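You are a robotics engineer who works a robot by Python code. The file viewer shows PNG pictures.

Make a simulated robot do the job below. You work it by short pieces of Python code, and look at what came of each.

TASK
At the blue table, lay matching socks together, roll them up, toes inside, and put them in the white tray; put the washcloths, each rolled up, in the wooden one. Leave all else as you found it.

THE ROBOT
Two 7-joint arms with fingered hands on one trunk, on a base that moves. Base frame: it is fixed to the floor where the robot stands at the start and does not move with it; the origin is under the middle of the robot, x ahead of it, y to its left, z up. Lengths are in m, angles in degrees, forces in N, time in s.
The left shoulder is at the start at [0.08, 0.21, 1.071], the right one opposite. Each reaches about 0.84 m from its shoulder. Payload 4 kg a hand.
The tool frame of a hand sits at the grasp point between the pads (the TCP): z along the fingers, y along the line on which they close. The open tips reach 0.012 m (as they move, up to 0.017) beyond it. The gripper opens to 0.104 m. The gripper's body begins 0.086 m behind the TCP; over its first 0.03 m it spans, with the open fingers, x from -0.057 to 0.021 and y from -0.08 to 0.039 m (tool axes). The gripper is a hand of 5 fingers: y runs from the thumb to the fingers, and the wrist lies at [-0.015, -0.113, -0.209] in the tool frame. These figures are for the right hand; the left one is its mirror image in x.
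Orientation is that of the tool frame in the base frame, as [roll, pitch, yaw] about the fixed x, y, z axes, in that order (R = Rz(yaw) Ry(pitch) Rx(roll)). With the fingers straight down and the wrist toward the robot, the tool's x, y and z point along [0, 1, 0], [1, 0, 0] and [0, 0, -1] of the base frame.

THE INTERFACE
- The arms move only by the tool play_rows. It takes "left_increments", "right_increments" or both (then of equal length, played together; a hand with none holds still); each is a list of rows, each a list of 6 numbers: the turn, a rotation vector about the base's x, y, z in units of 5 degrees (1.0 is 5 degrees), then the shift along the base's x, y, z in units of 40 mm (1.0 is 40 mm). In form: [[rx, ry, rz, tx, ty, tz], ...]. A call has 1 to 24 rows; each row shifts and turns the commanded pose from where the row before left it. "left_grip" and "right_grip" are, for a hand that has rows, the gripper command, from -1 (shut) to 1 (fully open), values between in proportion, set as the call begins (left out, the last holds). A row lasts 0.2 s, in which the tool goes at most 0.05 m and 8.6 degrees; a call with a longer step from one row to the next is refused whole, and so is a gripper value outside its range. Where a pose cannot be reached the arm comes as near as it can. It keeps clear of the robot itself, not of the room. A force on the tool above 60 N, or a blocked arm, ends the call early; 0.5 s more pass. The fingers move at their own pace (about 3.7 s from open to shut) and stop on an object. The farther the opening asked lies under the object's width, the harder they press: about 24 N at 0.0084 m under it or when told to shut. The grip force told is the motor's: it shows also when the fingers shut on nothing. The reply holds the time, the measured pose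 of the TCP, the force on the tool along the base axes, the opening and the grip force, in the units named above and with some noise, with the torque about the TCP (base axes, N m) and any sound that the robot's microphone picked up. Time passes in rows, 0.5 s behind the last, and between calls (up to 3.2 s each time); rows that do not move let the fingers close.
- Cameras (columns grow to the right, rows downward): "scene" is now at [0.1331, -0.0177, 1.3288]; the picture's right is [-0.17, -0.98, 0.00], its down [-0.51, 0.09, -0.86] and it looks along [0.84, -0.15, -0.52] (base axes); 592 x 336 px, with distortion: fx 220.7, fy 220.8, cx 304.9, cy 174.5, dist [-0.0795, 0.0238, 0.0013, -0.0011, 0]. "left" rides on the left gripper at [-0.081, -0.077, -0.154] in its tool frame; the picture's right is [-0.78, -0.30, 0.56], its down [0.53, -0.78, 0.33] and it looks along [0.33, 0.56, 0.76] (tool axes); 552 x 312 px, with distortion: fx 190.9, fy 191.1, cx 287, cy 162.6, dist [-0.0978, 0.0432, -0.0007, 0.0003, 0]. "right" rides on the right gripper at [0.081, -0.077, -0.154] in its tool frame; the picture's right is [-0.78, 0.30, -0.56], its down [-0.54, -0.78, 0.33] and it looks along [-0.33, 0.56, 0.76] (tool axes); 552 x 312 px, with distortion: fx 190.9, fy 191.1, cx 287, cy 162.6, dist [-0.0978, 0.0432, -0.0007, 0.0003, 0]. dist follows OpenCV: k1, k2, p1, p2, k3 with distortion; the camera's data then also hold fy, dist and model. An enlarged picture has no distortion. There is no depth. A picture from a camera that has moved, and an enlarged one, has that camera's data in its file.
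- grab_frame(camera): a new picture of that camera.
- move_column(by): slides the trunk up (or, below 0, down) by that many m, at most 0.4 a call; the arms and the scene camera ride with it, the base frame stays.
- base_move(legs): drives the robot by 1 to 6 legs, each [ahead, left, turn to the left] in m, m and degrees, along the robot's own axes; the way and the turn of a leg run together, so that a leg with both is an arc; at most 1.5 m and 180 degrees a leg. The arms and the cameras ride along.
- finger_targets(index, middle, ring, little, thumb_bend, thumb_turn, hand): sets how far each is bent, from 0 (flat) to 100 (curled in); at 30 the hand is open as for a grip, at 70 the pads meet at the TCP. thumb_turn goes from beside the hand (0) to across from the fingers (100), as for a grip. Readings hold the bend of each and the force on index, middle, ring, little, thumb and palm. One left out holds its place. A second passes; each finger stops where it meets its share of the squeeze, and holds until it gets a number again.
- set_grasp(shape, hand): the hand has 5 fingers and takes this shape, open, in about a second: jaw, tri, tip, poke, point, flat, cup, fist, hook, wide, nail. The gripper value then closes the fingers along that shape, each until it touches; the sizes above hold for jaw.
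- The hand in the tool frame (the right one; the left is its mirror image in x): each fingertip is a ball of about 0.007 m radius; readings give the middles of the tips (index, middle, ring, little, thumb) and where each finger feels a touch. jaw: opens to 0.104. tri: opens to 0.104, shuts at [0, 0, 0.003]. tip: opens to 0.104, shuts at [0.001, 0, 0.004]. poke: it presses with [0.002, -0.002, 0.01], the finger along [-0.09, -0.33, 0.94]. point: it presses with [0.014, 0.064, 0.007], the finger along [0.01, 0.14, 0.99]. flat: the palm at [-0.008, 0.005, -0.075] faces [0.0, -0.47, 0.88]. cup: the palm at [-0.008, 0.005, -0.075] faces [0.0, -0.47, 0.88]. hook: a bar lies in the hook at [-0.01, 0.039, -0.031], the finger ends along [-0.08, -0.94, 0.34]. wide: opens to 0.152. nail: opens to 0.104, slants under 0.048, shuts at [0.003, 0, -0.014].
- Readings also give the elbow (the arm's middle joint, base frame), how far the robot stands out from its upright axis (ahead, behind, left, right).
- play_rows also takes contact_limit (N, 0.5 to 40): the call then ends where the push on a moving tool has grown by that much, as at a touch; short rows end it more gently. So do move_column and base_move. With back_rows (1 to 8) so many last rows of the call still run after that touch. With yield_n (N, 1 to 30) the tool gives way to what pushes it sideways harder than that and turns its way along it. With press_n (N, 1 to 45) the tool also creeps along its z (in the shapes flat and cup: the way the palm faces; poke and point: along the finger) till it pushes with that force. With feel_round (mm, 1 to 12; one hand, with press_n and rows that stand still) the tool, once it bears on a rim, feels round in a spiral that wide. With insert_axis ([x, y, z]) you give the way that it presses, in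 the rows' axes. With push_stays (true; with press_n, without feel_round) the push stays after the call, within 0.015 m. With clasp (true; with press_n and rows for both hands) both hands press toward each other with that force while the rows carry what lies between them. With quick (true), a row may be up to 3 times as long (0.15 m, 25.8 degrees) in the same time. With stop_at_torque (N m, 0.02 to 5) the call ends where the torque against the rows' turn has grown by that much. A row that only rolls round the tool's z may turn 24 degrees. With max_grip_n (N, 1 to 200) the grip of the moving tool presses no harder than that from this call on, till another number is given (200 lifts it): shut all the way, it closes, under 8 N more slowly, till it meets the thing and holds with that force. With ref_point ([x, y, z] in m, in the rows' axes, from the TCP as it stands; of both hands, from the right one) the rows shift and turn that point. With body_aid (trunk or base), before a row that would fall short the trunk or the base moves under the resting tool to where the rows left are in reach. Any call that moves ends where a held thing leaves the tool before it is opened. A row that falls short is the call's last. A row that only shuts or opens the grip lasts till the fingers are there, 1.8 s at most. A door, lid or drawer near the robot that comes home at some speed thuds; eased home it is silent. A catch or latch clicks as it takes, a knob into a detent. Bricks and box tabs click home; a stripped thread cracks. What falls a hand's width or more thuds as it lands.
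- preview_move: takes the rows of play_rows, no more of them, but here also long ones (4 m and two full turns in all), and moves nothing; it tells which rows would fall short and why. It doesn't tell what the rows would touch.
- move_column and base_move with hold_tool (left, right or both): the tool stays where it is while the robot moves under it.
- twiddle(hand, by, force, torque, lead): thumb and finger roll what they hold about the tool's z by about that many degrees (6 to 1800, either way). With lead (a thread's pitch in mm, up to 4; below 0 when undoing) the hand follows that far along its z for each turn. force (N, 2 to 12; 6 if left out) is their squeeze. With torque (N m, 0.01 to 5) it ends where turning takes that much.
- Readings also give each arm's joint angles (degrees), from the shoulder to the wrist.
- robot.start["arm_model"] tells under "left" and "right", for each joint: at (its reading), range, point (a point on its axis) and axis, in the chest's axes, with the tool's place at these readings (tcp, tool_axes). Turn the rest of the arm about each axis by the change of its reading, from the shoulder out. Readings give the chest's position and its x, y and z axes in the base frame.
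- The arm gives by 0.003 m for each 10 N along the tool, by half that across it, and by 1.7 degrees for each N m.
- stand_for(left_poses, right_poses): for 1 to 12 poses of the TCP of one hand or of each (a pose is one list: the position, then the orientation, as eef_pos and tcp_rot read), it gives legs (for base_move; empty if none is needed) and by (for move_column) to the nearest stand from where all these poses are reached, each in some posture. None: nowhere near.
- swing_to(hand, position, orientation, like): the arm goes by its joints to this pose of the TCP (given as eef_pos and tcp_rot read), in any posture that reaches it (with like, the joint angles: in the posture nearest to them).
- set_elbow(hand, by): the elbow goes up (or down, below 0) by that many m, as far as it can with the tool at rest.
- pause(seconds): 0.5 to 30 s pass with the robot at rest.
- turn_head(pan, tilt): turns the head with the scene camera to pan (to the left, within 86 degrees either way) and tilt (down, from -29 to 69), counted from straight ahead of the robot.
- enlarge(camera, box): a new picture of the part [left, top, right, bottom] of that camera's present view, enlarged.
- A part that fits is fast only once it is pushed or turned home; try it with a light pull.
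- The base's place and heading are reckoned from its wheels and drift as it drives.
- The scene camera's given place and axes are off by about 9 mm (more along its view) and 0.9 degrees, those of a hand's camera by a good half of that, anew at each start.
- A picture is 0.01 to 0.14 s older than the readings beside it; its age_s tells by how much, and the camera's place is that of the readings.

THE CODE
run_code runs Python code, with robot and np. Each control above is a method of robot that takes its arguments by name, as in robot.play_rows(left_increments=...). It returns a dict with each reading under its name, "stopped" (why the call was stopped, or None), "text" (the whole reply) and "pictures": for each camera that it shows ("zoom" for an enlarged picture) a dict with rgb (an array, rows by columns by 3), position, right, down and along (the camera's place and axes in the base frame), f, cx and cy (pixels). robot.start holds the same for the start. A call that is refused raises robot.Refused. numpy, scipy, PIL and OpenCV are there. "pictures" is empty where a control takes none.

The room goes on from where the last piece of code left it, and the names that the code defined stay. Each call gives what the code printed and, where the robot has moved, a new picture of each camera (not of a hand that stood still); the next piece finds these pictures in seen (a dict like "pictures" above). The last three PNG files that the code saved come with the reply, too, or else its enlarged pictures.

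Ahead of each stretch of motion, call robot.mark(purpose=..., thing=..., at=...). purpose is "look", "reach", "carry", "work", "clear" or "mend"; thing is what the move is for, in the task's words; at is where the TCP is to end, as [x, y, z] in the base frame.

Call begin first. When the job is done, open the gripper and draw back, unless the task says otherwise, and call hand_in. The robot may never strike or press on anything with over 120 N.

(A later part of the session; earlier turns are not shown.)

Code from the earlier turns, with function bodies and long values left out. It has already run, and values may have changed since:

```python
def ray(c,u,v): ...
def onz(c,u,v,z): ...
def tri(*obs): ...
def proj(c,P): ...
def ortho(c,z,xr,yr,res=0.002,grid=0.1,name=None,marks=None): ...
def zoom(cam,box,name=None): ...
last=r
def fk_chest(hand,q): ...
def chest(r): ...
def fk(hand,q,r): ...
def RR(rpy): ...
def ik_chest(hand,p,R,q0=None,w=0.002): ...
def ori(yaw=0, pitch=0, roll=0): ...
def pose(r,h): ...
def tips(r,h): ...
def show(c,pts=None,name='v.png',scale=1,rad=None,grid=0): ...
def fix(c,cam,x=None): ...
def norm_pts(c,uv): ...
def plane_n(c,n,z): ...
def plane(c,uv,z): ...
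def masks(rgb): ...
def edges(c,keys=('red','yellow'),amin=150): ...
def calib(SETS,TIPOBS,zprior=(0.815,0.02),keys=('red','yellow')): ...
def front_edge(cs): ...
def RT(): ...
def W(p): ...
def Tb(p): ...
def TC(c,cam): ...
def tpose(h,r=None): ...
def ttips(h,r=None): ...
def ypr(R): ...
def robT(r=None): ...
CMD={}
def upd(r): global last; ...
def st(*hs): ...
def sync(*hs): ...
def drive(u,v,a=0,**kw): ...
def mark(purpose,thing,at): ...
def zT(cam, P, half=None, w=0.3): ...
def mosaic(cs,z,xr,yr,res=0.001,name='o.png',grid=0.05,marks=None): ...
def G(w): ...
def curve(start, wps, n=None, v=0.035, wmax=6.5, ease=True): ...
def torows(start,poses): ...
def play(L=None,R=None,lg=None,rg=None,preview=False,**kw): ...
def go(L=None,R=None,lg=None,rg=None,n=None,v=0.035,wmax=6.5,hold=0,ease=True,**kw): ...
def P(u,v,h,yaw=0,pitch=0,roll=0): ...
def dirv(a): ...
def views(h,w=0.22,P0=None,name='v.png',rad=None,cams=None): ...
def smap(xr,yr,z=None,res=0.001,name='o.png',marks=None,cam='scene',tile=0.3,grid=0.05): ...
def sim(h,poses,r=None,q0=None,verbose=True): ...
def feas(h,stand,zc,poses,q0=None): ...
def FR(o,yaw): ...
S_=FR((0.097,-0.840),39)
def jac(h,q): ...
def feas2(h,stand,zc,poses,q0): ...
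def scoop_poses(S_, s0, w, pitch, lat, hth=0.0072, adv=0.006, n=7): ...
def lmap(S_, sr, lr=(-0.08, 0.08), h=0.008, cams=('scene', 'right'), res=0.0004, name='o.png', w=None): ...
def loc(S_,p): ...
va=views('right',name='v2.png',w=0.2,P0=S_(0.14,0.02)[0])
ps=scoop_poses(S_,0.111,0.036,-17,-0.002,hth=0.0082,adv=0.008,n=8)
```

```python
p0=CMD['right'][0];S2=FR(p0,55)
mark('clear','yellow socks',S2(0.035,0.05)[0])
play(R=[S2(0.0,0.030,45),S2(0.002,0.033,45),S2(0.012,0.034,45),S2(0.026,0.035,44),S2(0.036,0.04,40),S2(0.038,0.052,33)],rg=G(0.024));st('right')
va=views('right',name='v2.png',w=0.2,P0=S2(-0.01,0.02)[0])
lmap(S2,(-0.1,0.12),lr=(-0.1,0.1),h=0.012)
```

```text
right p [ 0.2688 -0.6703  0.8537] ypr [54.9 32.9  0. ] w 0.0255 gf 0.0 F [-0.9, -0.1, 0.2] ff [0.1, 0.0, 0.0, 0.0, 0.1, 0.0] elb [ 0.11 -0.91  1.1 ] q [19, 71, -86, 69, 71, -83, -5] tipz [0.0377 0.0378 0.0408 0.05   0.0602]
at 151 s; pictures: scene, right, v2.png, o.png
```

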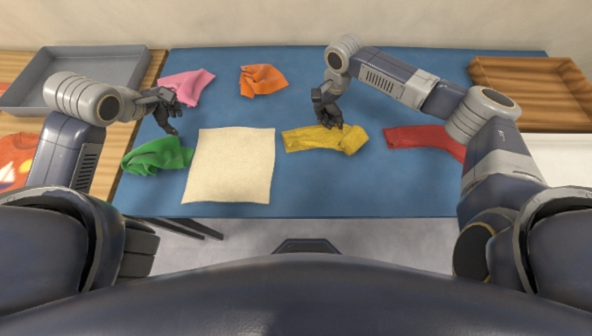

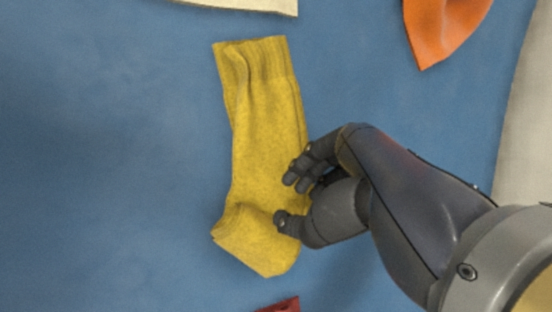

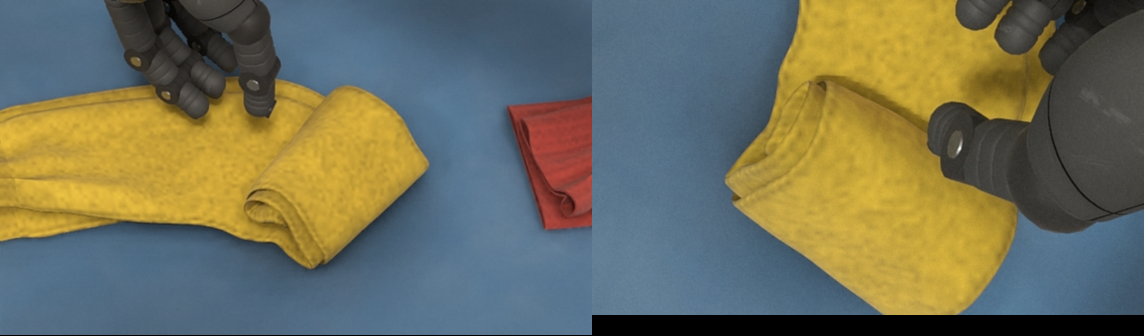

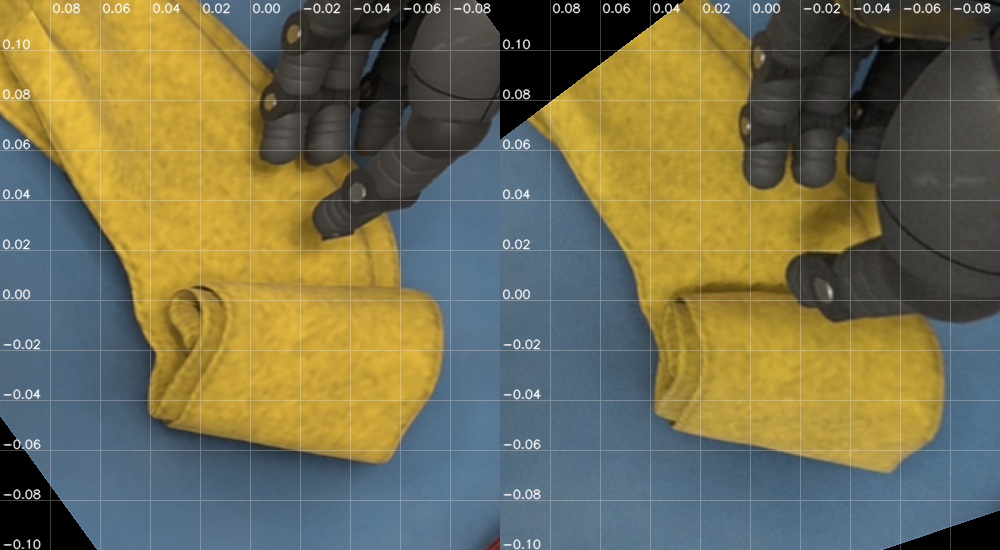

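```python
S3=FR(S2(-0.059,0,0,-0.010)[0],49)
ps=scoop_poses(S3,0.0,0.04,-17,0.0,hth=0.0082,adv=0.008,n=9)
mark('reach','roll of yellow socks',ps[0][0])
go(R=[S2(0.02,0.072,15),S2(-0.035,0.074,-8,-0.008,-4),S3(0.0,0.052,-17),S3(0.008,0.034,-17),ps[0]],rg=G(0.04),n=15);st('right')
views('right',name='v1.png',w=0.18)
mark('work','yellow socks',S2(0.045,0.032,45,0.016)[0])
play(R=ps[1:],rg=-1,max_grip_n=10);st('right');print(last['right_fingertips'])
go(R=[S2(-0.026,0.04,-6,-0.010,0),S2(0.008,0.06,20,-0.001,16),S2(0.045,0.032,45,0.016,33)],n=13);st('right')
views('right',name='v3.png',w=0.2,P0=S2(0.03,0.02,0,0.01)[0]);
```

```text
right p [ 0.2299 -0.7459  0.8216] ypr [ 48.9 -17.2  -0.1] w 0.0405 gf 0.1 F [-0.1, -0.2, 1.5] ff [0.0, 0.0, 0.0, 0.0, 0.1, 0.0] elb [-0.15 -1.    0.97] q [85, 40, -100, 99, 74, -45, -44] tipz [0.0235 0.0247 0.0284 0.0394 0.0088]
right p [ 0.2362 -0.7392  0.8191] ypr [ 48.8 -17.6  -0.2] w 0.0 gf 10.1 F [-0.8, -0.6, 9.0] ff [0.1, 0.1, 0.1, 0.0, 0.1, 0.0] elb [-0.14 -0.99  0.97] q [83, 40, -99, 98, 73, -44, -43] tipz [0.0155 0.0154 0.0167 0.0294 0.0103]
[[0.0058, 0.0107, 0.0051], [-0.0109, 0.01, 0.005], [-0.0287, 0.0016, 0.001], [-0.0419, 0.0036, -0.0116], [-0.0002, -0.008, 0.0046]]
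right p [ 0.2595 -0.6557  0.8333] ypr [87.6 44.9 -0.3] w 0.0 gf 9.6 F [-0.9, -1.2, 3.1] ff [0.0, 0.1, 0.0, 0.1, 0.0, 0.0] elb [ 0.13 -0.85  1.11] q [7, 73, -93, 62, 72, -86, -30] tipz [0.0208 0.0238 0.0293 0.0371 0.0338]
at 162 s; pictures: scene, right, v1.png, v3.png
```

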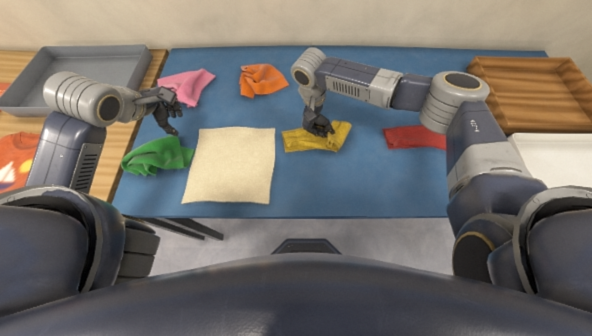

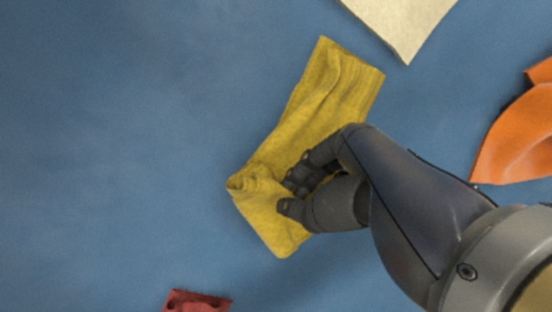

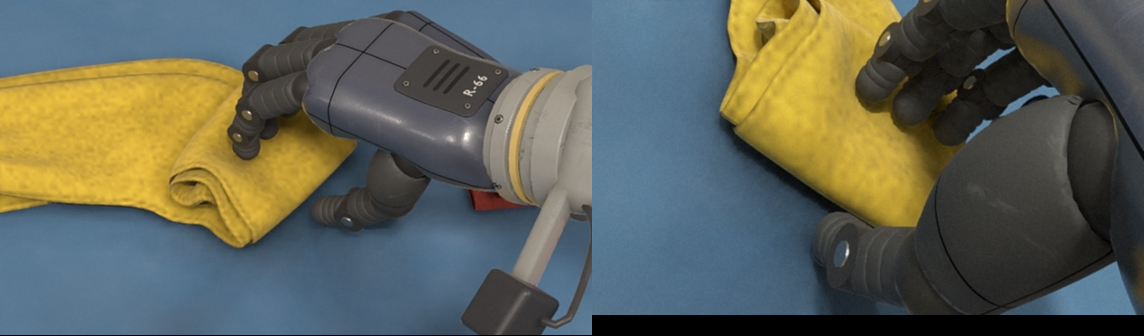

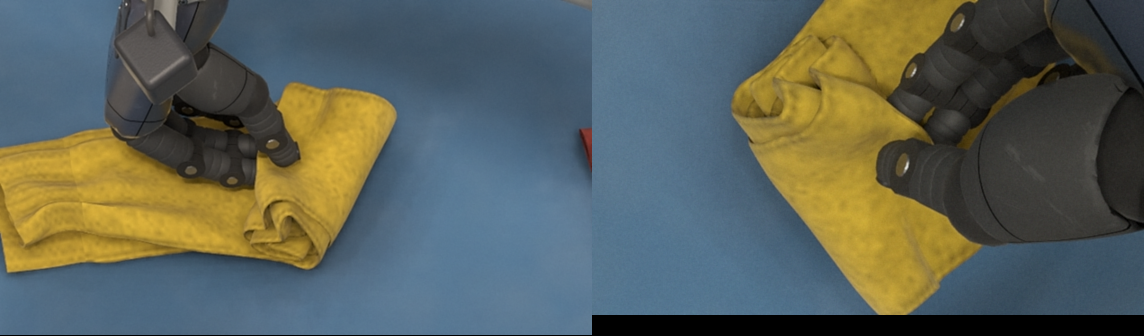

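```python
S2=FR(CMD['right'][0],88)
mark('clear','yellow socks',S2(0.035,0.05)[0])
play(R=[S2(0.0,0.034,45),S2(0.002,0.037,45),S2(0.012,0.038,45),S2(0.026,0.039,44),S2(0.034,0.045,40),S2(0.033,0.058,33)],rg=G(0.026))
mark('reach','roll of yellow socks',S2(-0.05,0.07)[0])
go(R=[S2(0.015,0.078,15),S2(-0.03,0.08,-6,0,-5),S2(-0.052,0.068,-17,0,-10)],rg=G(0.042),n=9);st('right')
va=views('right',name='v2.png',w=0.2,P0=S2(-0.02,0.02)[0])
lmap(S2,(-0.1,0.17),lr=(-0.1,0.1),h=0.012,res=0.0005)
```

```text
right p [ 0.258  -0.7071  0.8684] ypr [ 78.  -17.1  -0.1] w 0.0406 gf 0.1 F [0.6, 0.6, 3.6] ff [0.0, 0.0, 0.0, 0.0, 0.1, 0.0] elb [-0.04 -0.99  1.  ] q [56, 48, -76, 82, 94, -68, -66] tipz [0.071  0.0706 0.074  0.0868 0.0546]
at 168 s; pictures: scene, right, v2.png, o.png
```

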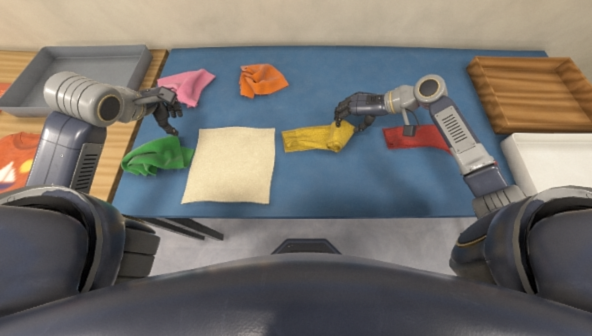

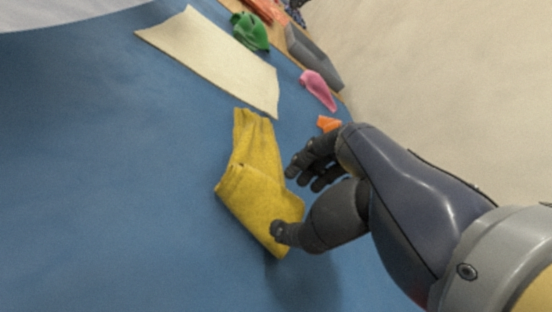

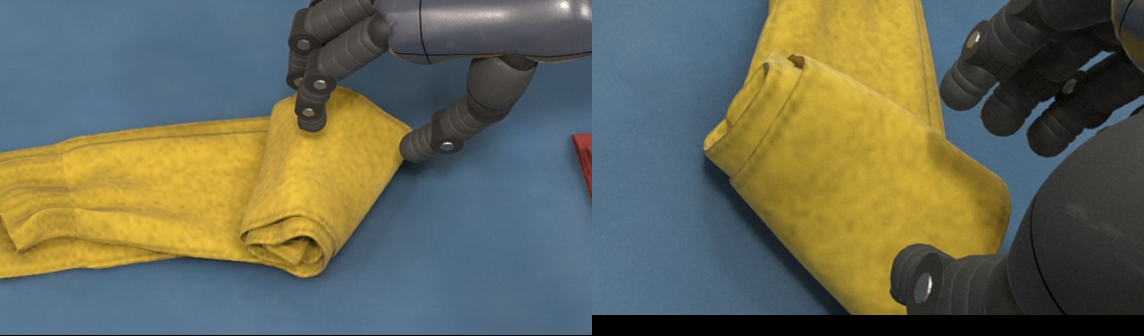

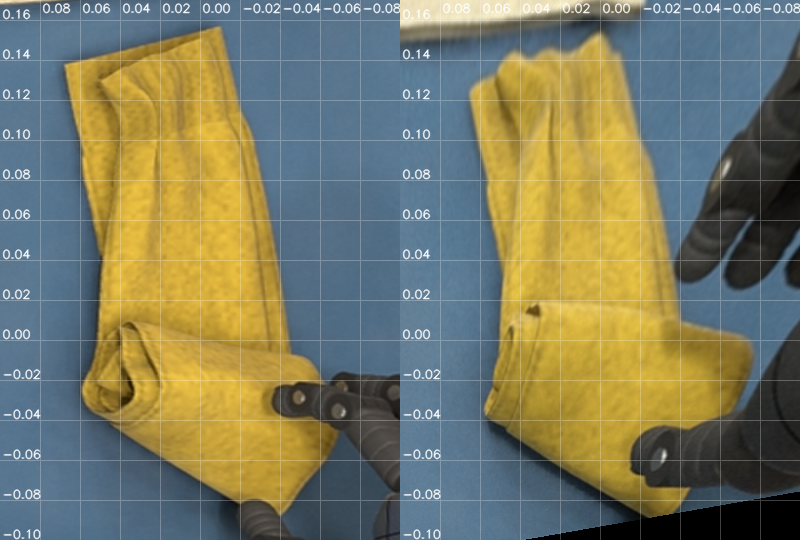

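```python
S3=FR(S2(-0.064,0,0,0.0)[0],66)
ps=scoop_poses(S3,0.0,0.044,-17,0.0,hth=0.0085,adv=0.008,n=9)
go(R=[S3(0.004,0.05,-17),S3(0.011,0.034,-17),ps[0]],rg=G(0.044),n=6);st('right')
views('right',name='v1.png',w=0.18)
mark('work','yellow socks',S2(0.048,0.034,45,0.02)[0])
play(R=ps[1:],rg=-1,max_grip_n=10);st('right');print(last['right_fingertips'])
go(R=[S2(-0.028,0.042,-6,-0.006,-18),S2(0.008,0.062,20,0.006,-4),S2(0.048,0.034,45,0.019,9)],n=13);st('right')
views('right',name='v3.png',w=0.2,P0=S2(0.03,0.02,0,0.01)[0]);
```

```text
right p [ 0.2634 -0.7048  0.8217] ypr [ 66.2 -17.    0.1] w 0.0428 gf 0.0 F [-1.0, -0.9, 4.4] ff [0.0, 0.0, 0.1, 0.0, 2.7, 0.0] elb [-0.07 -0.98  0.97] q [60, 40, -81, 83, 85, -57, -61] tipz [0.0243 0.0244 0.0273 0.0399 0.0075]
right p [ 0.2672 -0.6968  0.8185] ypr [ 66.3 -17.4  -0.1] w 0.0097 gf 10.0 F [-0.6, 0.7, 10.1] ff [0.0, 0.0, 0.0, 0.0, 0.0, 0.1] elb [-0.07 -0.97  0.97] q [59, 40, -80, 82, 85, -56, -61] tipz [0.0161 0.0165 0.0178 0.0298 0.0101]
[[0.0062, 0.0128, 0.0044], [-0.0114, 0.0125, 0.0039], [-0.0273, 0.005, 0.0003], [-0.0437, 0.0072, -0.0116], [0.0003, -0.0124, 0.0028]]
right p [ 0.2426 -0.6067  0.8345] ypr [96.6 44.9 -0.1] w 0.0071 gf 9.6 F [-1.0, 0.7, 0.2] ff [0.1, 0.0, 0.0, 0.1, 0.1, 0.0] elb [ 0.13 -0.81  1.11] q [0, 73, -92, 62, 71, -87, -32] tipz [0.0218 0.0225 0.0288 0.0357 0.0382]
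at 177 s; pictures: scene, right, v1.png, v3.png
```

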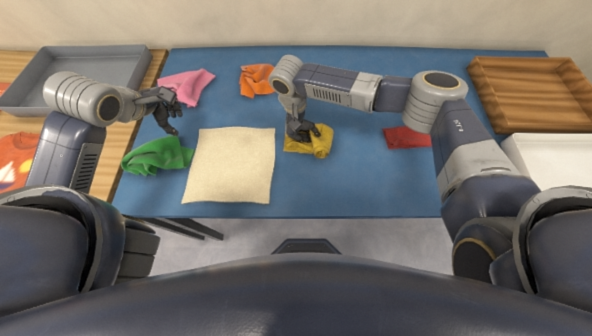

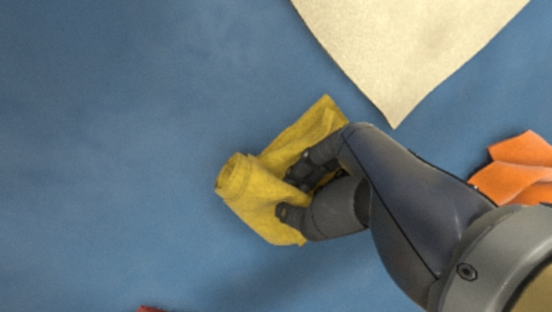

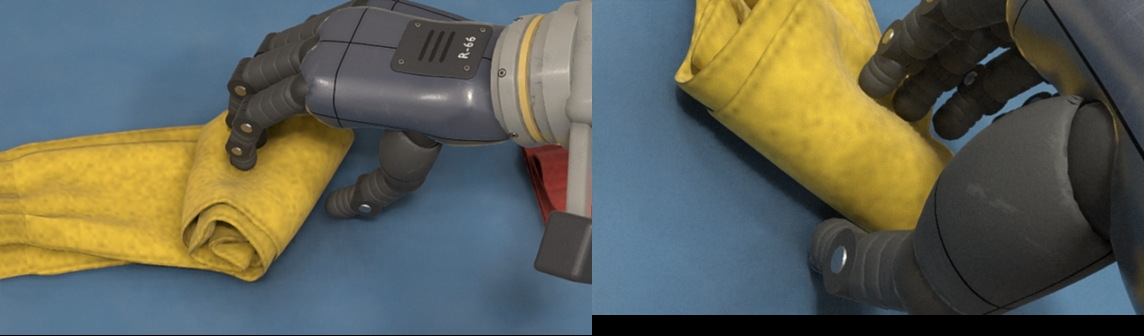

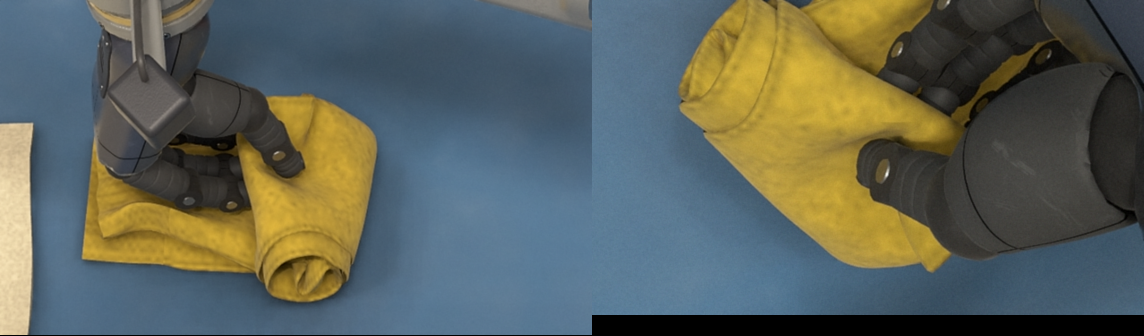

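```python
st('right')
S2=FR(CMD['right'][0],97)
mark('clear','yellow socks',S2(0.035,0.05)[0])
play(R=[S2(0.0,0.036,45),S2(0.002,0.039,45),S2(0.012,0.041,45),S2(0.026,0.042,44),S2(0.034,0.048,40),S2(0.033,0.062,33)],rg=G(0.032))
mark('reach','roll of yellow socks',S2(-0.05,0.07)[0])
go(R=[S2(0.015,0.082,15),S2(-0.025,0.085,-6,0,-3),S2(-0.045,0.072,-17,0,-7)],rg=G(0.048),n=9);st('right')
va=views('right',name='v2.png',w=0.2,P0=S2(-0.01,0.02)[0])
lmap(S2,(-0.1,0.14),lr=(-0.1,0.1),h=0.012,res=0.0005)
```

```text
right p [ 0.2426 -0.6067  0.8345] ypr [96.6 44.9 -0.1] w 0.0071 gf 9.6 F [-1.0, 0.7, 0.2] ff [0.1, 0.0, 0.0, 0.1, 0.1, 0.0] elb [ 0.13 -0.81  1.11] q [0, 73, -92, 62, 71, -87, -32] tipz [0.0218 0.0225 0.0288 0.0357 0.0382]
right p [ 0.2479 -0.6521  0.8728] ypr [ 90.  -17.1  -0.2] w 0.0477 gf 0.0 F [0.0, 0.6, 1.1] ff [0.0, 0.0, 0.0, 0.0, 0.0, 0.0] elb [-0.   -0.96  1.  ] q [44, 49, -71, 78, 95, -73, -70] tipz [0.0764 0.0762 0.0804 0.0924 0.0587]
at 181 s; pictures: scene, right, v2.png, o.png
```

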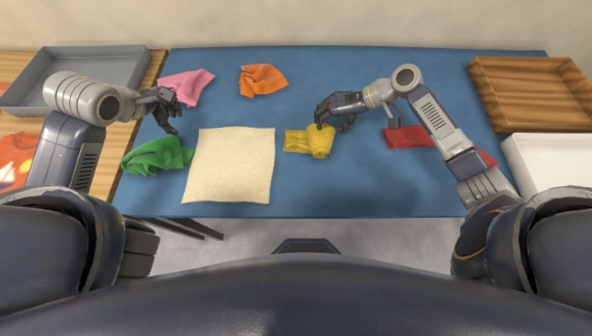

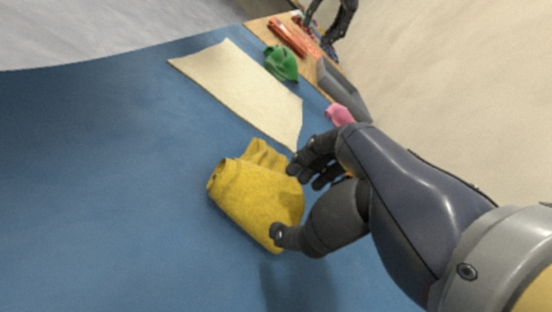

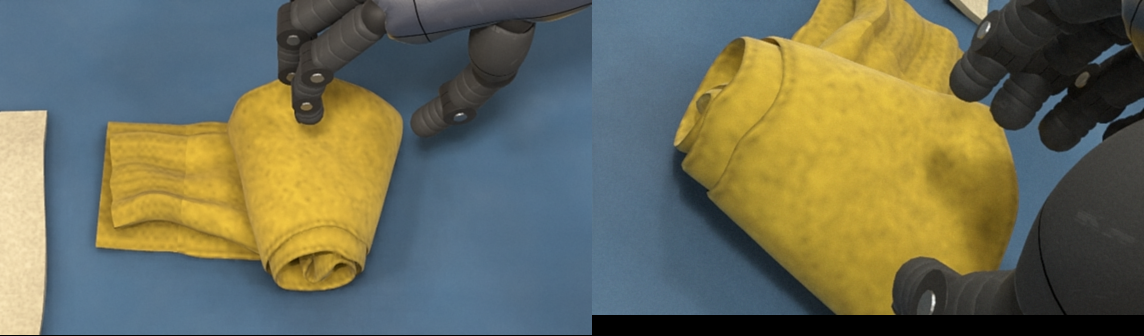

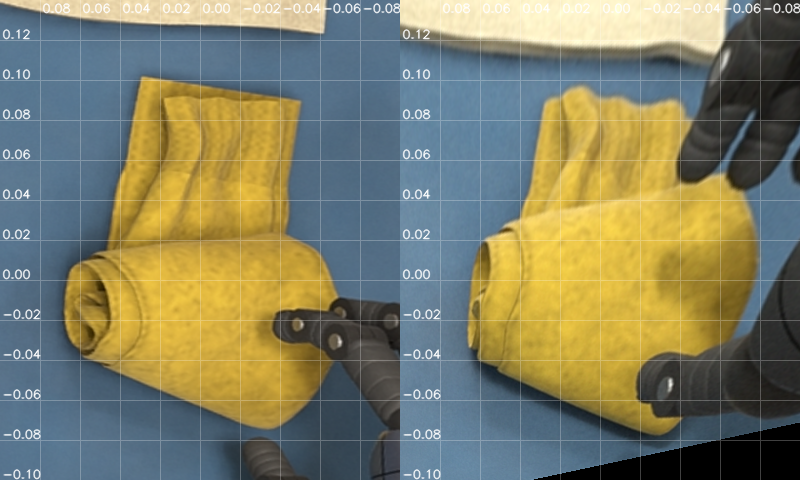

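```python
S3=FR(S2(-0.061,0,0,0.002)[0],82)
ps=scoop_poses(S3,0.0,0.054,-17,0.0,hth=0.0092,adv=0.01,n=10)
go(R=[S3(0.009,0.056,-17),S3(0.016,0.038,-17),ps[0]],rg=G(0.054),n=6);st('right')
views('right',name='v1.png',w=0.18)
mark('work','yellow socks',S2(0.075,0.036,45,0.0)[0])
play(R=ps[1:],rg=-1,max_grip_n=10);st('right');print(last['right_fingertips'])
go(R=[S2(-0.015,0.044,-6,-0.003,-13),S2(0.028,0.062,20,-0.002,-6),S2(0.075,0.036,45,-0.001,0)],n=13);st('right')
views('right',name='v3.png',w=0.2,P0=S2(0.05,0.02,0,0.0)[0]);
```

```text
right p [ 0.2504 -0.6473  0.823 ] ypr [ 82.1 -17.1   0. ] w 0.0531 gf 0.2 F [0.1, 0.4, 0.7] ff [0.0, 0.1, 0.1, 0.0, 0.0, 0.1] elb [-0.03 -0.95  0.97] q [46, 42, -74, 77, 90, -65, -70] tipz [0.0273 0.0262 0.0305 0.0426 0.0077]
right p [ 0.2522 -0.6369  0.82  ] ypr [ 82.1 -17.6   0. ] w 0.0115 gf 9.7 F [-1.4, 2.6, 11.2] ff [0.0, 0.1, 0.0, 0.0, 0.0, 0.1] elb [-0.02 -0.95  0.97] q [44, 42, -74, 76, 90, -64, -70] tipz [0.0182 0.0172 0.0185 0.0315 0.0123]
[[0.0052, 0.0145, 0.0044], [-0.0108, 0.0117, 0.0045], [-0.0278, 0.0068, 0.0016], [-0.0435, 0.0079, -0.0117], [0.0015, -0.0115, 0.0023]]
right p [ 0.2347 -0.5317  0.8364] ypr [97.2 45.   0.3] w 0.005 gf 9.9 F [-0.5, 0.0, 2.0] ff [0.1, 0.0, 0.1, 0.1, 0.1, 0.1] elb [ 0.13 -0.74  1.11] q [-15, 73, -87, 48, 71, -87, -32] tipz [0.0236 0.0264 0.0306 0.0396 0.0414]
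at 192 s; pictures: scene, right, v1.png, v3.png
```

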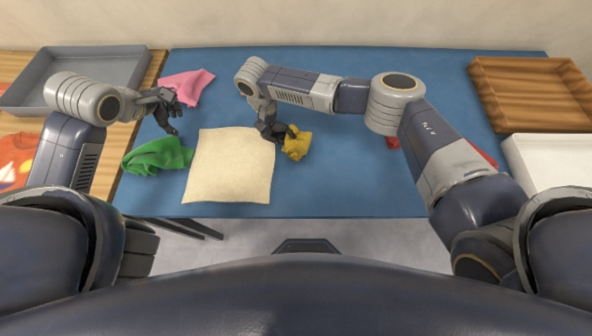

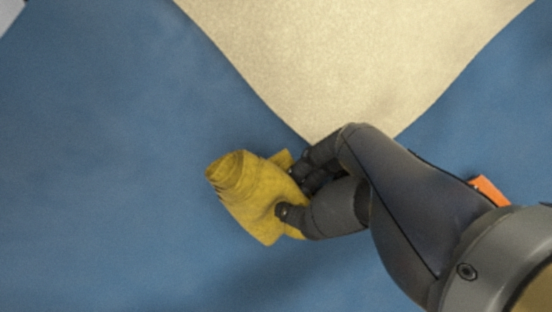

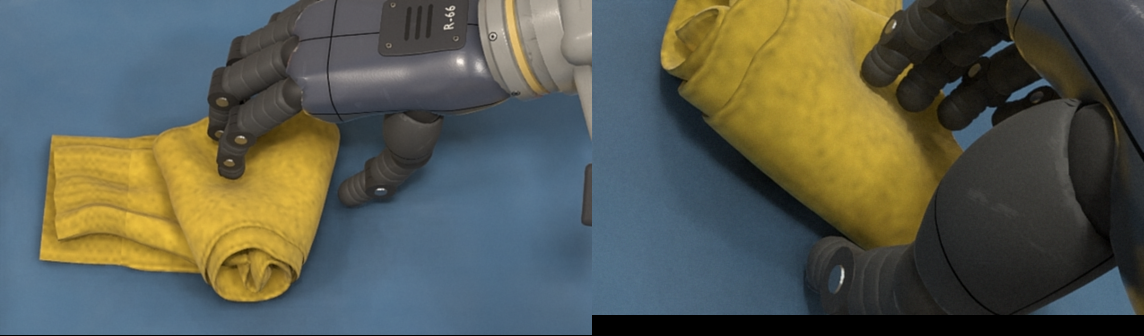

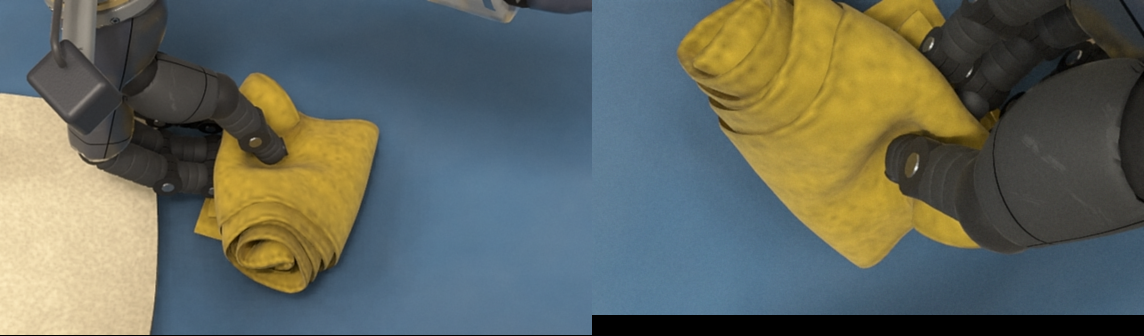

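```python
S2=FR(CMD['right'][0],97)
mark('clear','yellow socks',S2(0.035,0.05)[0])
play(R=[S2(0.0,0.038,45),S2(0.002,0.041,45),S2(0.010,0.044,45),S2(0.022,0.046,44),S2(0.030,0.053,40),S2(0.030,0.066,33)],rg=G(0.036))
mark('reach','roll of yellow socks',S2(-0.03,0.08)[0])
go(R=[S2(0.015,0.088,15),S2(-0.015,0.092,-2,0.005,-3),S2(-0.028,0.085,-10,0.01,-7)],rg=G(0.08),n=9);st('right')
va=views('right',name='v2.png',w=0.22,P0=S2(-0.01,0.02,0,0.01)[0])
lmap(S2,(-0.1,0.08),lr=(-0.09,0.11),h=0.015,res=0.0005)
```

```text
right p [ 0.228  -0.5614  0.8857] ypr [ 90.  -10.1  -0.2] w 0.0778 gf 0.2 F [-0.1, 0.5, 1.0] ff [0.0, 0.0, 0.0, 0.1, 0.0, 0.1] elb [ 0.04 -0.93  1.01] q [30, 52, -72, 83, 84, -66, -50] tipz [0.0876 0.0882 0.0918 0.1058 0.0722]
at 196 s; pictures: scene, right, v2.png, o.png
```

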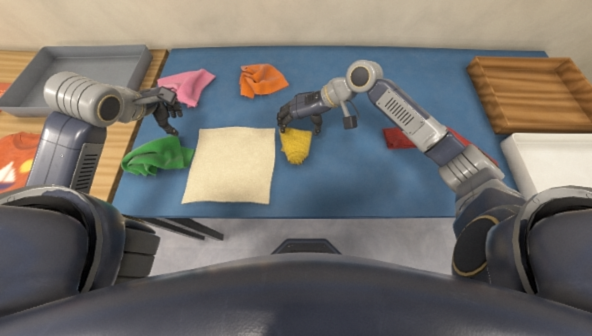

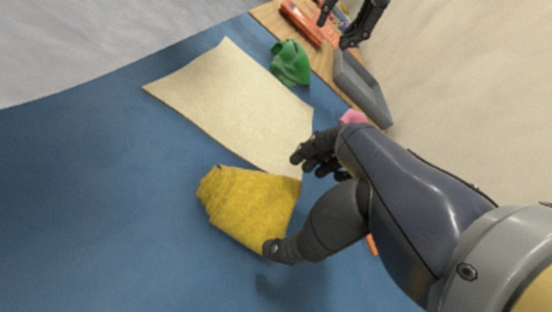

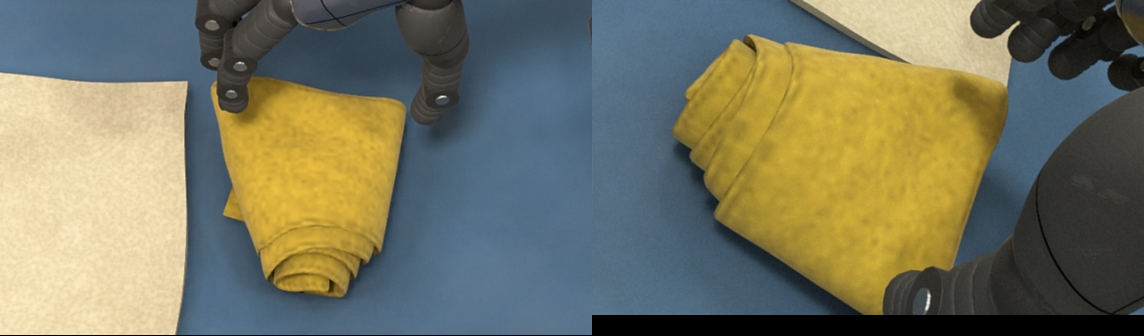

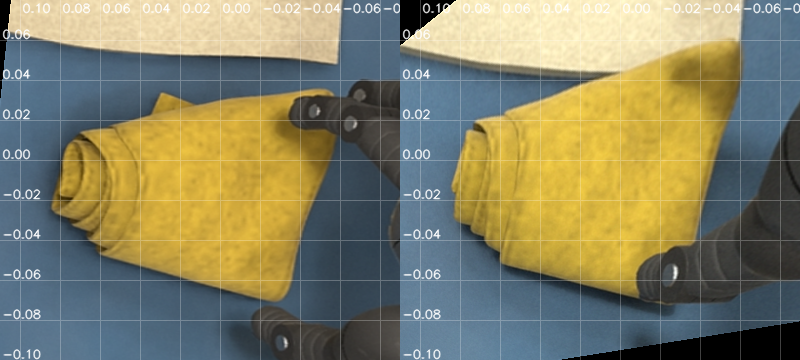

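```python
S3=FR(S2(-0.016,0,0,0.022)[0],93)
mark('reach','roll of yellow socks',S3(0,0.019)[0])
go(R=[S3(0,0.05,-8),S3(0,0.021,-8)],rg=G(0.09),n=6);st('right')
views('right',name='v1.png',w=0.2)
play(R=[S3(0,0.021,-8)]*12,rg=G(0.02),max_grip_n=6);st('right')
views('right',name='v2.png',w=0.2)
mark('carry','roll of yellow socks',S3(-0.03,0.06)[0])
go(R=[S3(-0.005,0.04,-4),S3(-0.025,0.06,4)],n=5);st('right')
views('right',name='v3.png',w=0.2);
```

```text
right p [ 0.2146 -0.5515  0.8209] ypr [92.7 -8.2  0. ] w 0.0879 gf 0.0 F [0.2, 0.2, 0.6] ff [0.0, 0.1, 0.1, 0.0, 0.0, 0.0] elb [ 0.03 -0.92  0.99] q [28, 47, -77, 78, 82, -62, -57] tipz [0.0221 0.0224 0.0261 0.0419 0.0085]
right p [ 0.2146 -0.5507  0.8214] ypr [92.7 -8.2 -0.1] w 0.0181 gf 0.8 F [-0.4, 0.7, 2.0] ff [0.1, 0.0, 0.0, 0.0, 0.1, 0.1] elb [ 0.03 -0.92  0.99] q [28, 47, -76, 78, 82, -62, -56] tipz [0.0176 0.0178 0.0202 0.0326 0.0137]
right p [ 0.2158 -0.5762  0.86  ] ypr [92.8  3.8  0.1] w 0.0178 gf 1.0 F [-2.7, -0.4, 0.9] ff [0.1, 0.0, 0.0, 0.1, 0.1, 0.1] elb [ 0.07 -0.92  1.03] q [26, 57, -78, 83, 78, -71, -43] tipz [0.053  0.0532 0.0573 0.0689 0.0564]
at 209 s; pictures: scene, right, v1.png, v2.png, v3.png
```

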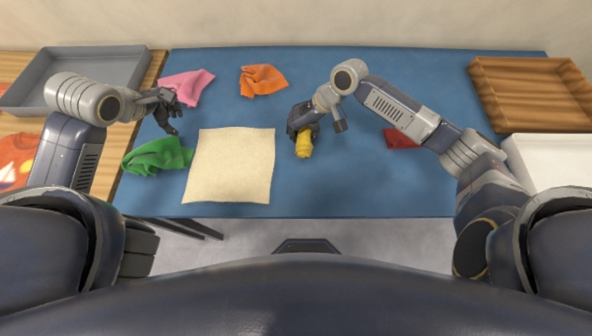

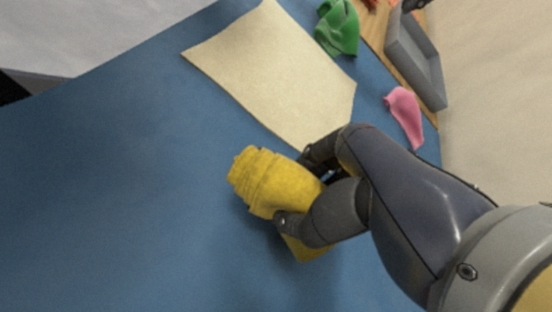

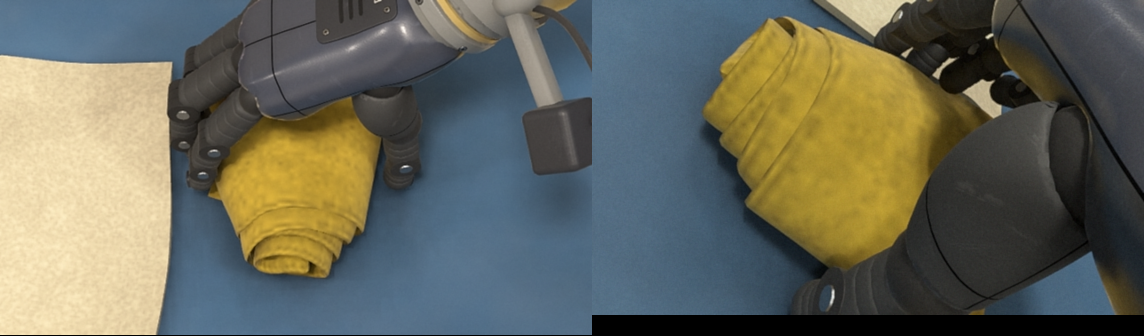

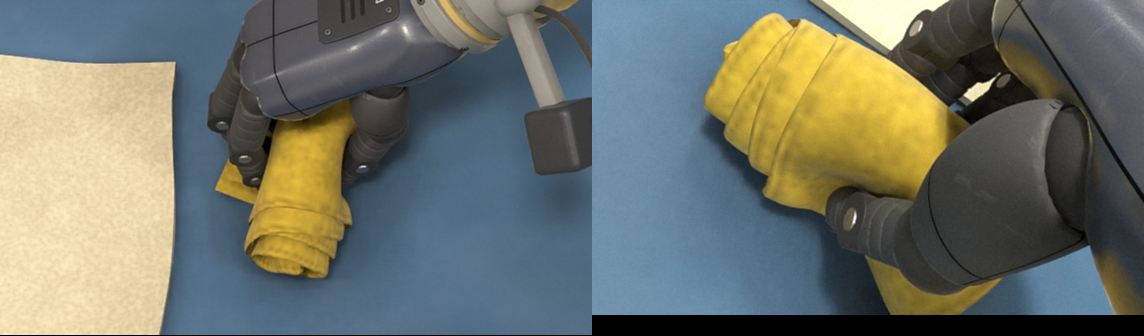

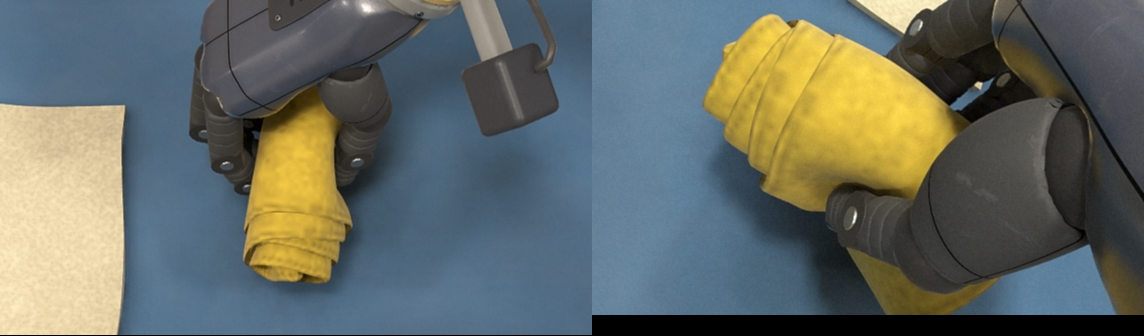

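```python
mark('carry','roll of yellow socks',P(0.17,-1.42,0.16)[0])
go(R=[P(0.22,-0.63,0.12,75,5),P(0.265,-0.95,0.17,5,8)],L=[P(0.2,-0.26,0.17,8)],v=0.04,wmax=7.5);st('right')
drive(-0.33,-1.05,0.5);st()
cs=smap((-0.02,0.72),(-1.7,-1.05),tile=0.6,res=0.001)
```

```text
right p [ 0.2656 -0.9498  0.9702] ypr [ 5.   7.9 -0.2] w 0.0176 gf 1.2 F [-1.1, 0.6, 0.1] ff [0.0, 0.0, 0.0, 0.0, 0.0, 0.0] elb [-0.08 -1.06  1.07] q [71, 65, -66, 95, 60, -85, 9] tipz [0.1621 0.1624 0.1669 0.1784 0.168 ]
robot in T [-0.3316 -1.0586  0.6   ] took 3.4
left p [ 0.1081 -0.7291  0.9718] ypr [7.9 0.2 0.1] w 0.0433 gf 0.1 F [0.4, -1.4, -0.3] ff [0.0, 0.0, 0.0, 0.0, 0.1, 0.0] elb [-0.23 -0.59  1.04] q [82, 60, -75, 119, 48, -86, 32] tipz [0.1657 0.1659 0.1694 0.1815 0.1669]
right p [ 0.1707 -1.4185  0.9707] ypr [ 4.8  7.9 -0.3] w 0.0176 gf 0.2 F [0.7, 0.0, -0.3] ff [0.0, 0.1, 0.0, 0.0, 0.0, 0.0] elb [-0.17 -1.53  1.07] q [70, 65, -66, 95, 60, -85, 9] tipz [0.1626 0.1636 0.1675 0.179  0.1685]
at 221 s; pictures: scene, right, left, o.png
```

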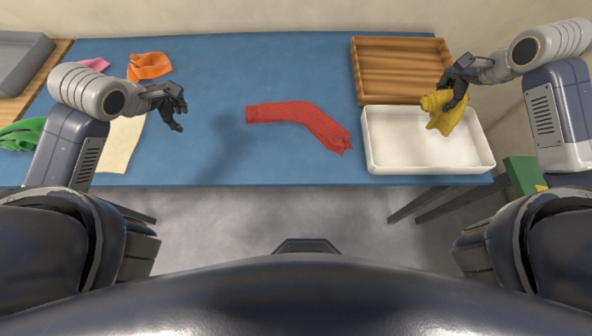

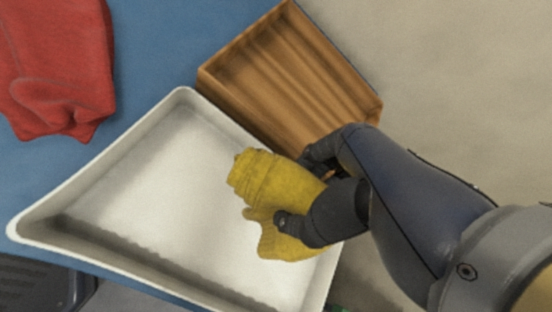

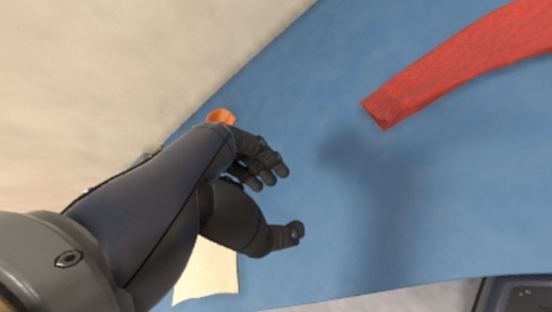

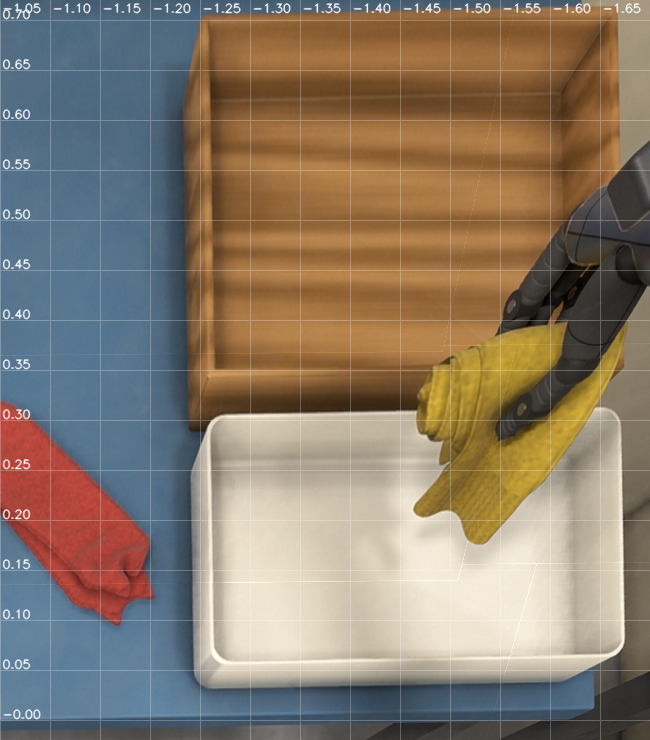

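```python
va=views('right',name='v1.png',w=0.25,P0=tpose('right')[0]+[0,0.01,-0.03])
vb=views('right',name='v2.png',w=0.5,P0=[0.15,-1.38,0.82])
```

```text
at 221 s; pictures: v1.png, v2.png
```

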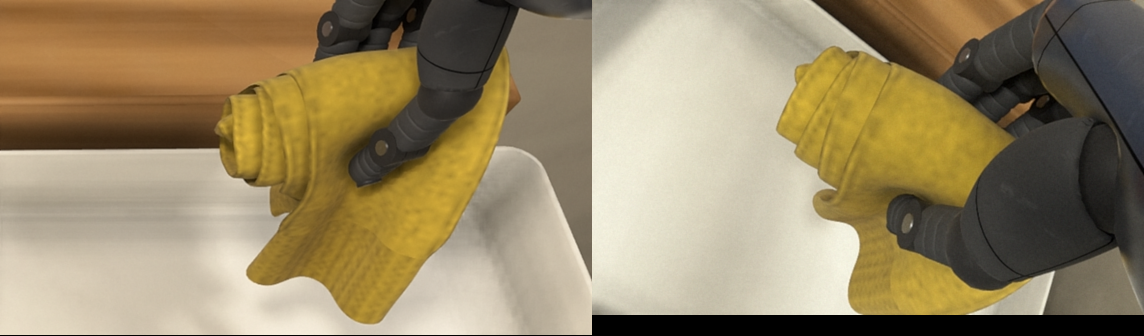

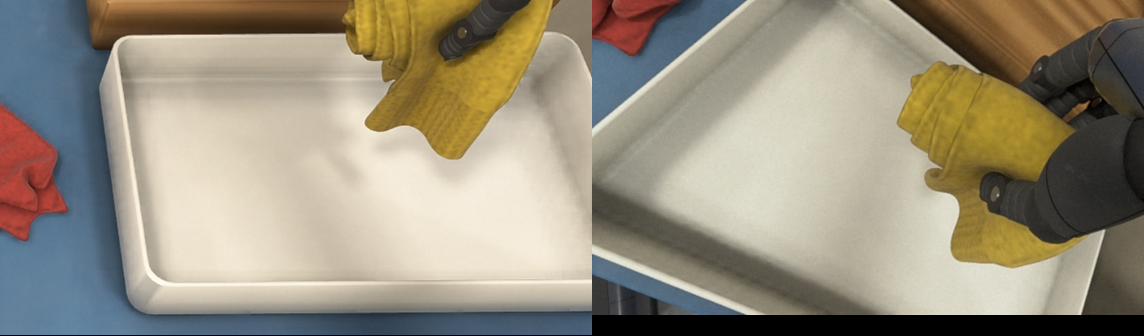

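```python
p0=tpose('right')[0]
for a,b in [((250,270),(224,203)),((362,322),(262,305)),((222,130),(206,72))]:
    p,e=tri((va[0],*a),(va[1],*b));print((p-p0).round(3),e)
print(tri((vb[0],150,283),(TC(seen['right'],'right'),9,228)),tri((vb[0],118,40),(TC(seen['right'],'right'),183,88)))
wp=[P(0.205,-1.49,0.115,3,22),P(0.195,-1.505,0.075,2,28),P(0.15,-1.508,0.042,2,22),P(0.135,-1.508,0.032,2,15)]
sim('right',wp);go(R=wp,preview=True);
```

```text
[-0.023  0.009 -0.077] [0.002, 0.002]
[-0.057 -0.037 -0.073] [0.0004, 0.0004]
[-0.004  0.063  0.006] [0.0003, 0.0003]
(array([ 0.0352, -1.2469,  0.8536]), [0.0005, 0.0005]) (array([ 0.2504, -1.2447,  0.8597]), [0.0016, 0.0016])
right [ 0.205 -1.49   0.917] [ 3. 22.  0.] err 0.0001 0.0 elb [-0.12 -1.51  1.09] wr [ 0.18 -1.51  1.15] [ 59  71 -67  63  63 -85  -5]
right [ 0.195 -1.505  0.877] [ 2. 28.  0.] err 0.0 0.0 elb [-0.11 -1.51  1.09] wr [ 0.19 -1.52  1.11] [ 56  69 -69  54  63 -85  -8]
right [ 0.15  -1.508  0.844] [ 2. 22. -0.] err 0.0001 0.0 elb [-0.17 -1.51  1.05] wr [ 0.12 -1.52  1.08] [ 70  60 -73  70  58 -80  -7]
right [ 0.135 -1.508  0.834] [ 2. 15.  0.] err 0.0 0.0 elb [-0.22 -1.51  1.02] wr [ 0.08 -1.53  1.07] [ 79  55 -74  79  55 -74  -9]
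every row is in reach
right fingertips at the last pose, as now bent (base frame): [[0.977, -1.519, 0.825], [0.978, -1.536, 0.826], [0.978, -1.554, 0.831], [0.985, -1.568, 0.842], [0.944, -1.532, 0.836]]
at 221 s; pictures: scene
```

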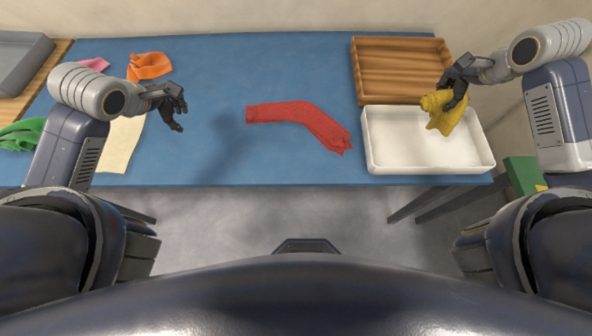

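```python
mark('carry','roll of yellow socks',P(0.135,-1.505,0.033)[0])
wp=[P(0.212,-1.495,0.112,2,-16),P(0.208,-1.503,0.088,2,-18),P(0.168,-1.505,0.058,2,-4)]
sim('right',wp)
go(R=wp,v=0.025,wmax=5);st('right')
va=views('right',name='v1.png',w=0.25,P0=tpose('right')[0]+[0,0.01,-0.02])
```

```text
right [ 0.212 -1.495  0.914] [  2. -16.   0.] err 0.0001 0.0 elb [-0.24 -1.48  0.99] wr [ 0.05 -1.52  1.08] [ 83  47 -67  88  56 -53 -14]
right [ 0.208 -1.503  0.89 ] [  2. -18.  -0.] err 0.0 0.0 elb [-0.25 -1.47  0.98] wr [ 0.04 -1.52  1.05] [ 86  44 -69  86  58 -49 -20]
right [ 0.168 -1.505  0.86 ] [ 2. -4.  0.] err 0.0 0.0 elb [-0.25 -1.48  0.99] wr [ 0.04 -1.52  1.06] [ 86  47 -72  86  55 -61 -15]
right p [ 0.1671 -1.5069  0.8594] ypr [ 2.  -3.9  0.1] w 0.0178 gf 0.6 F [0.0, 0.1, -0.1] ff [0.0, 0.1, 0.1, 0.1, 0.1, 0.1] elb [-0.25 -1.48  0.99] q [86, 47, -72, 87, 55, -61, -15] tipz [0.0545 0.055  0.0582 0.0697 0.0532]
at 224 s; pictures: scene, right, v1.png
```

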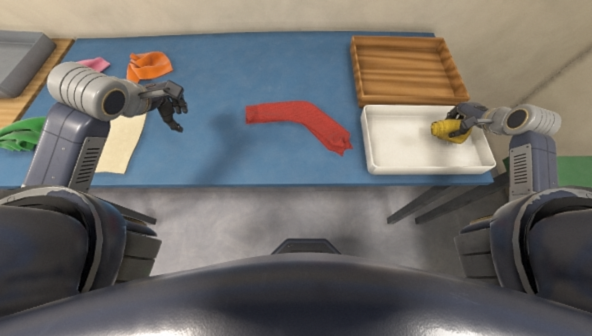

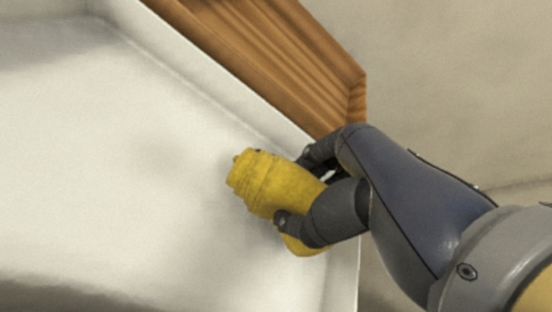

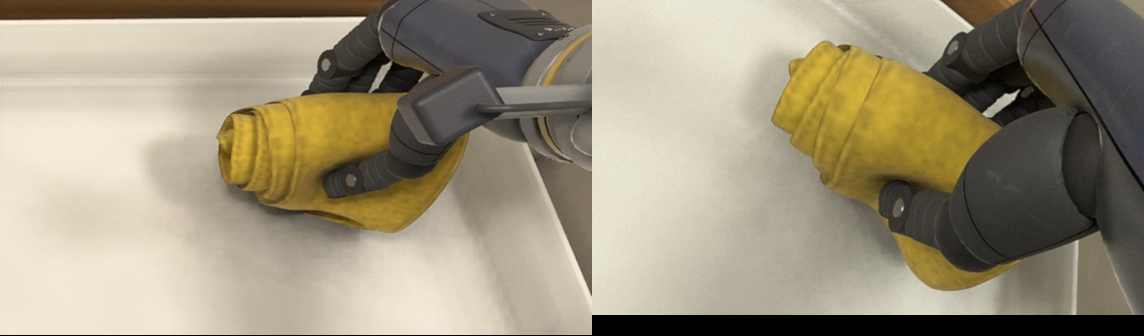

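```python
go(R=[P(0.152,-1.505,0.04,2,8),P(0.15,-1.505,0.031,2,16)],n=5);st('right')
mark('clear','roll of yellow socks',P(0.15,-1.48,0.13)[0])
play(R=[P(0.15,-1.505,0.031+0.0005*i,2,16-1.5*i) for i in range(1,9)],rg=G(0.072))
go(R=[P(0.15,-1.505,0.085,2,2),P(0.16,-1.42,0.13,12,0)],n=6);st('right')
va=views('right',name='v1.png',w=0.25,P0=[0.15,-1.5,0.83])
```

```text
right p [ 0.1494 -1.5071  0.8331] ypr [ 1.9 15.8 -0.2] w 0.0178 gf 0.5 F [-0.1, 0.8, 1.2] ff [0.0, 0.1, 0.1, 0.0, 0.0, 0.0] elb [-0.2  -1.51  1.02] q [75, 55, -72, 76, 55, -75, -8] tipz [0.0229 0.0242 0.0287 0.0395 0.0337]
right p [ 0.159  -1.4212  0.9315] ypr [12.   0.2  0. ] w 0.0721 gf 0.0 F [-2.2, 0.8, 0.8] ff [0.0, 0.0, 0.0, 0.0, 0.0, 0.1] elb [-0.22 -1.51  1.02] q [80, 55, -70, 99, 59, -75, -5] tipz [0.1251 0.1251 0.1297 0.1416 0.1263]
at 230 s; pictures: scene, right, v1.png
```

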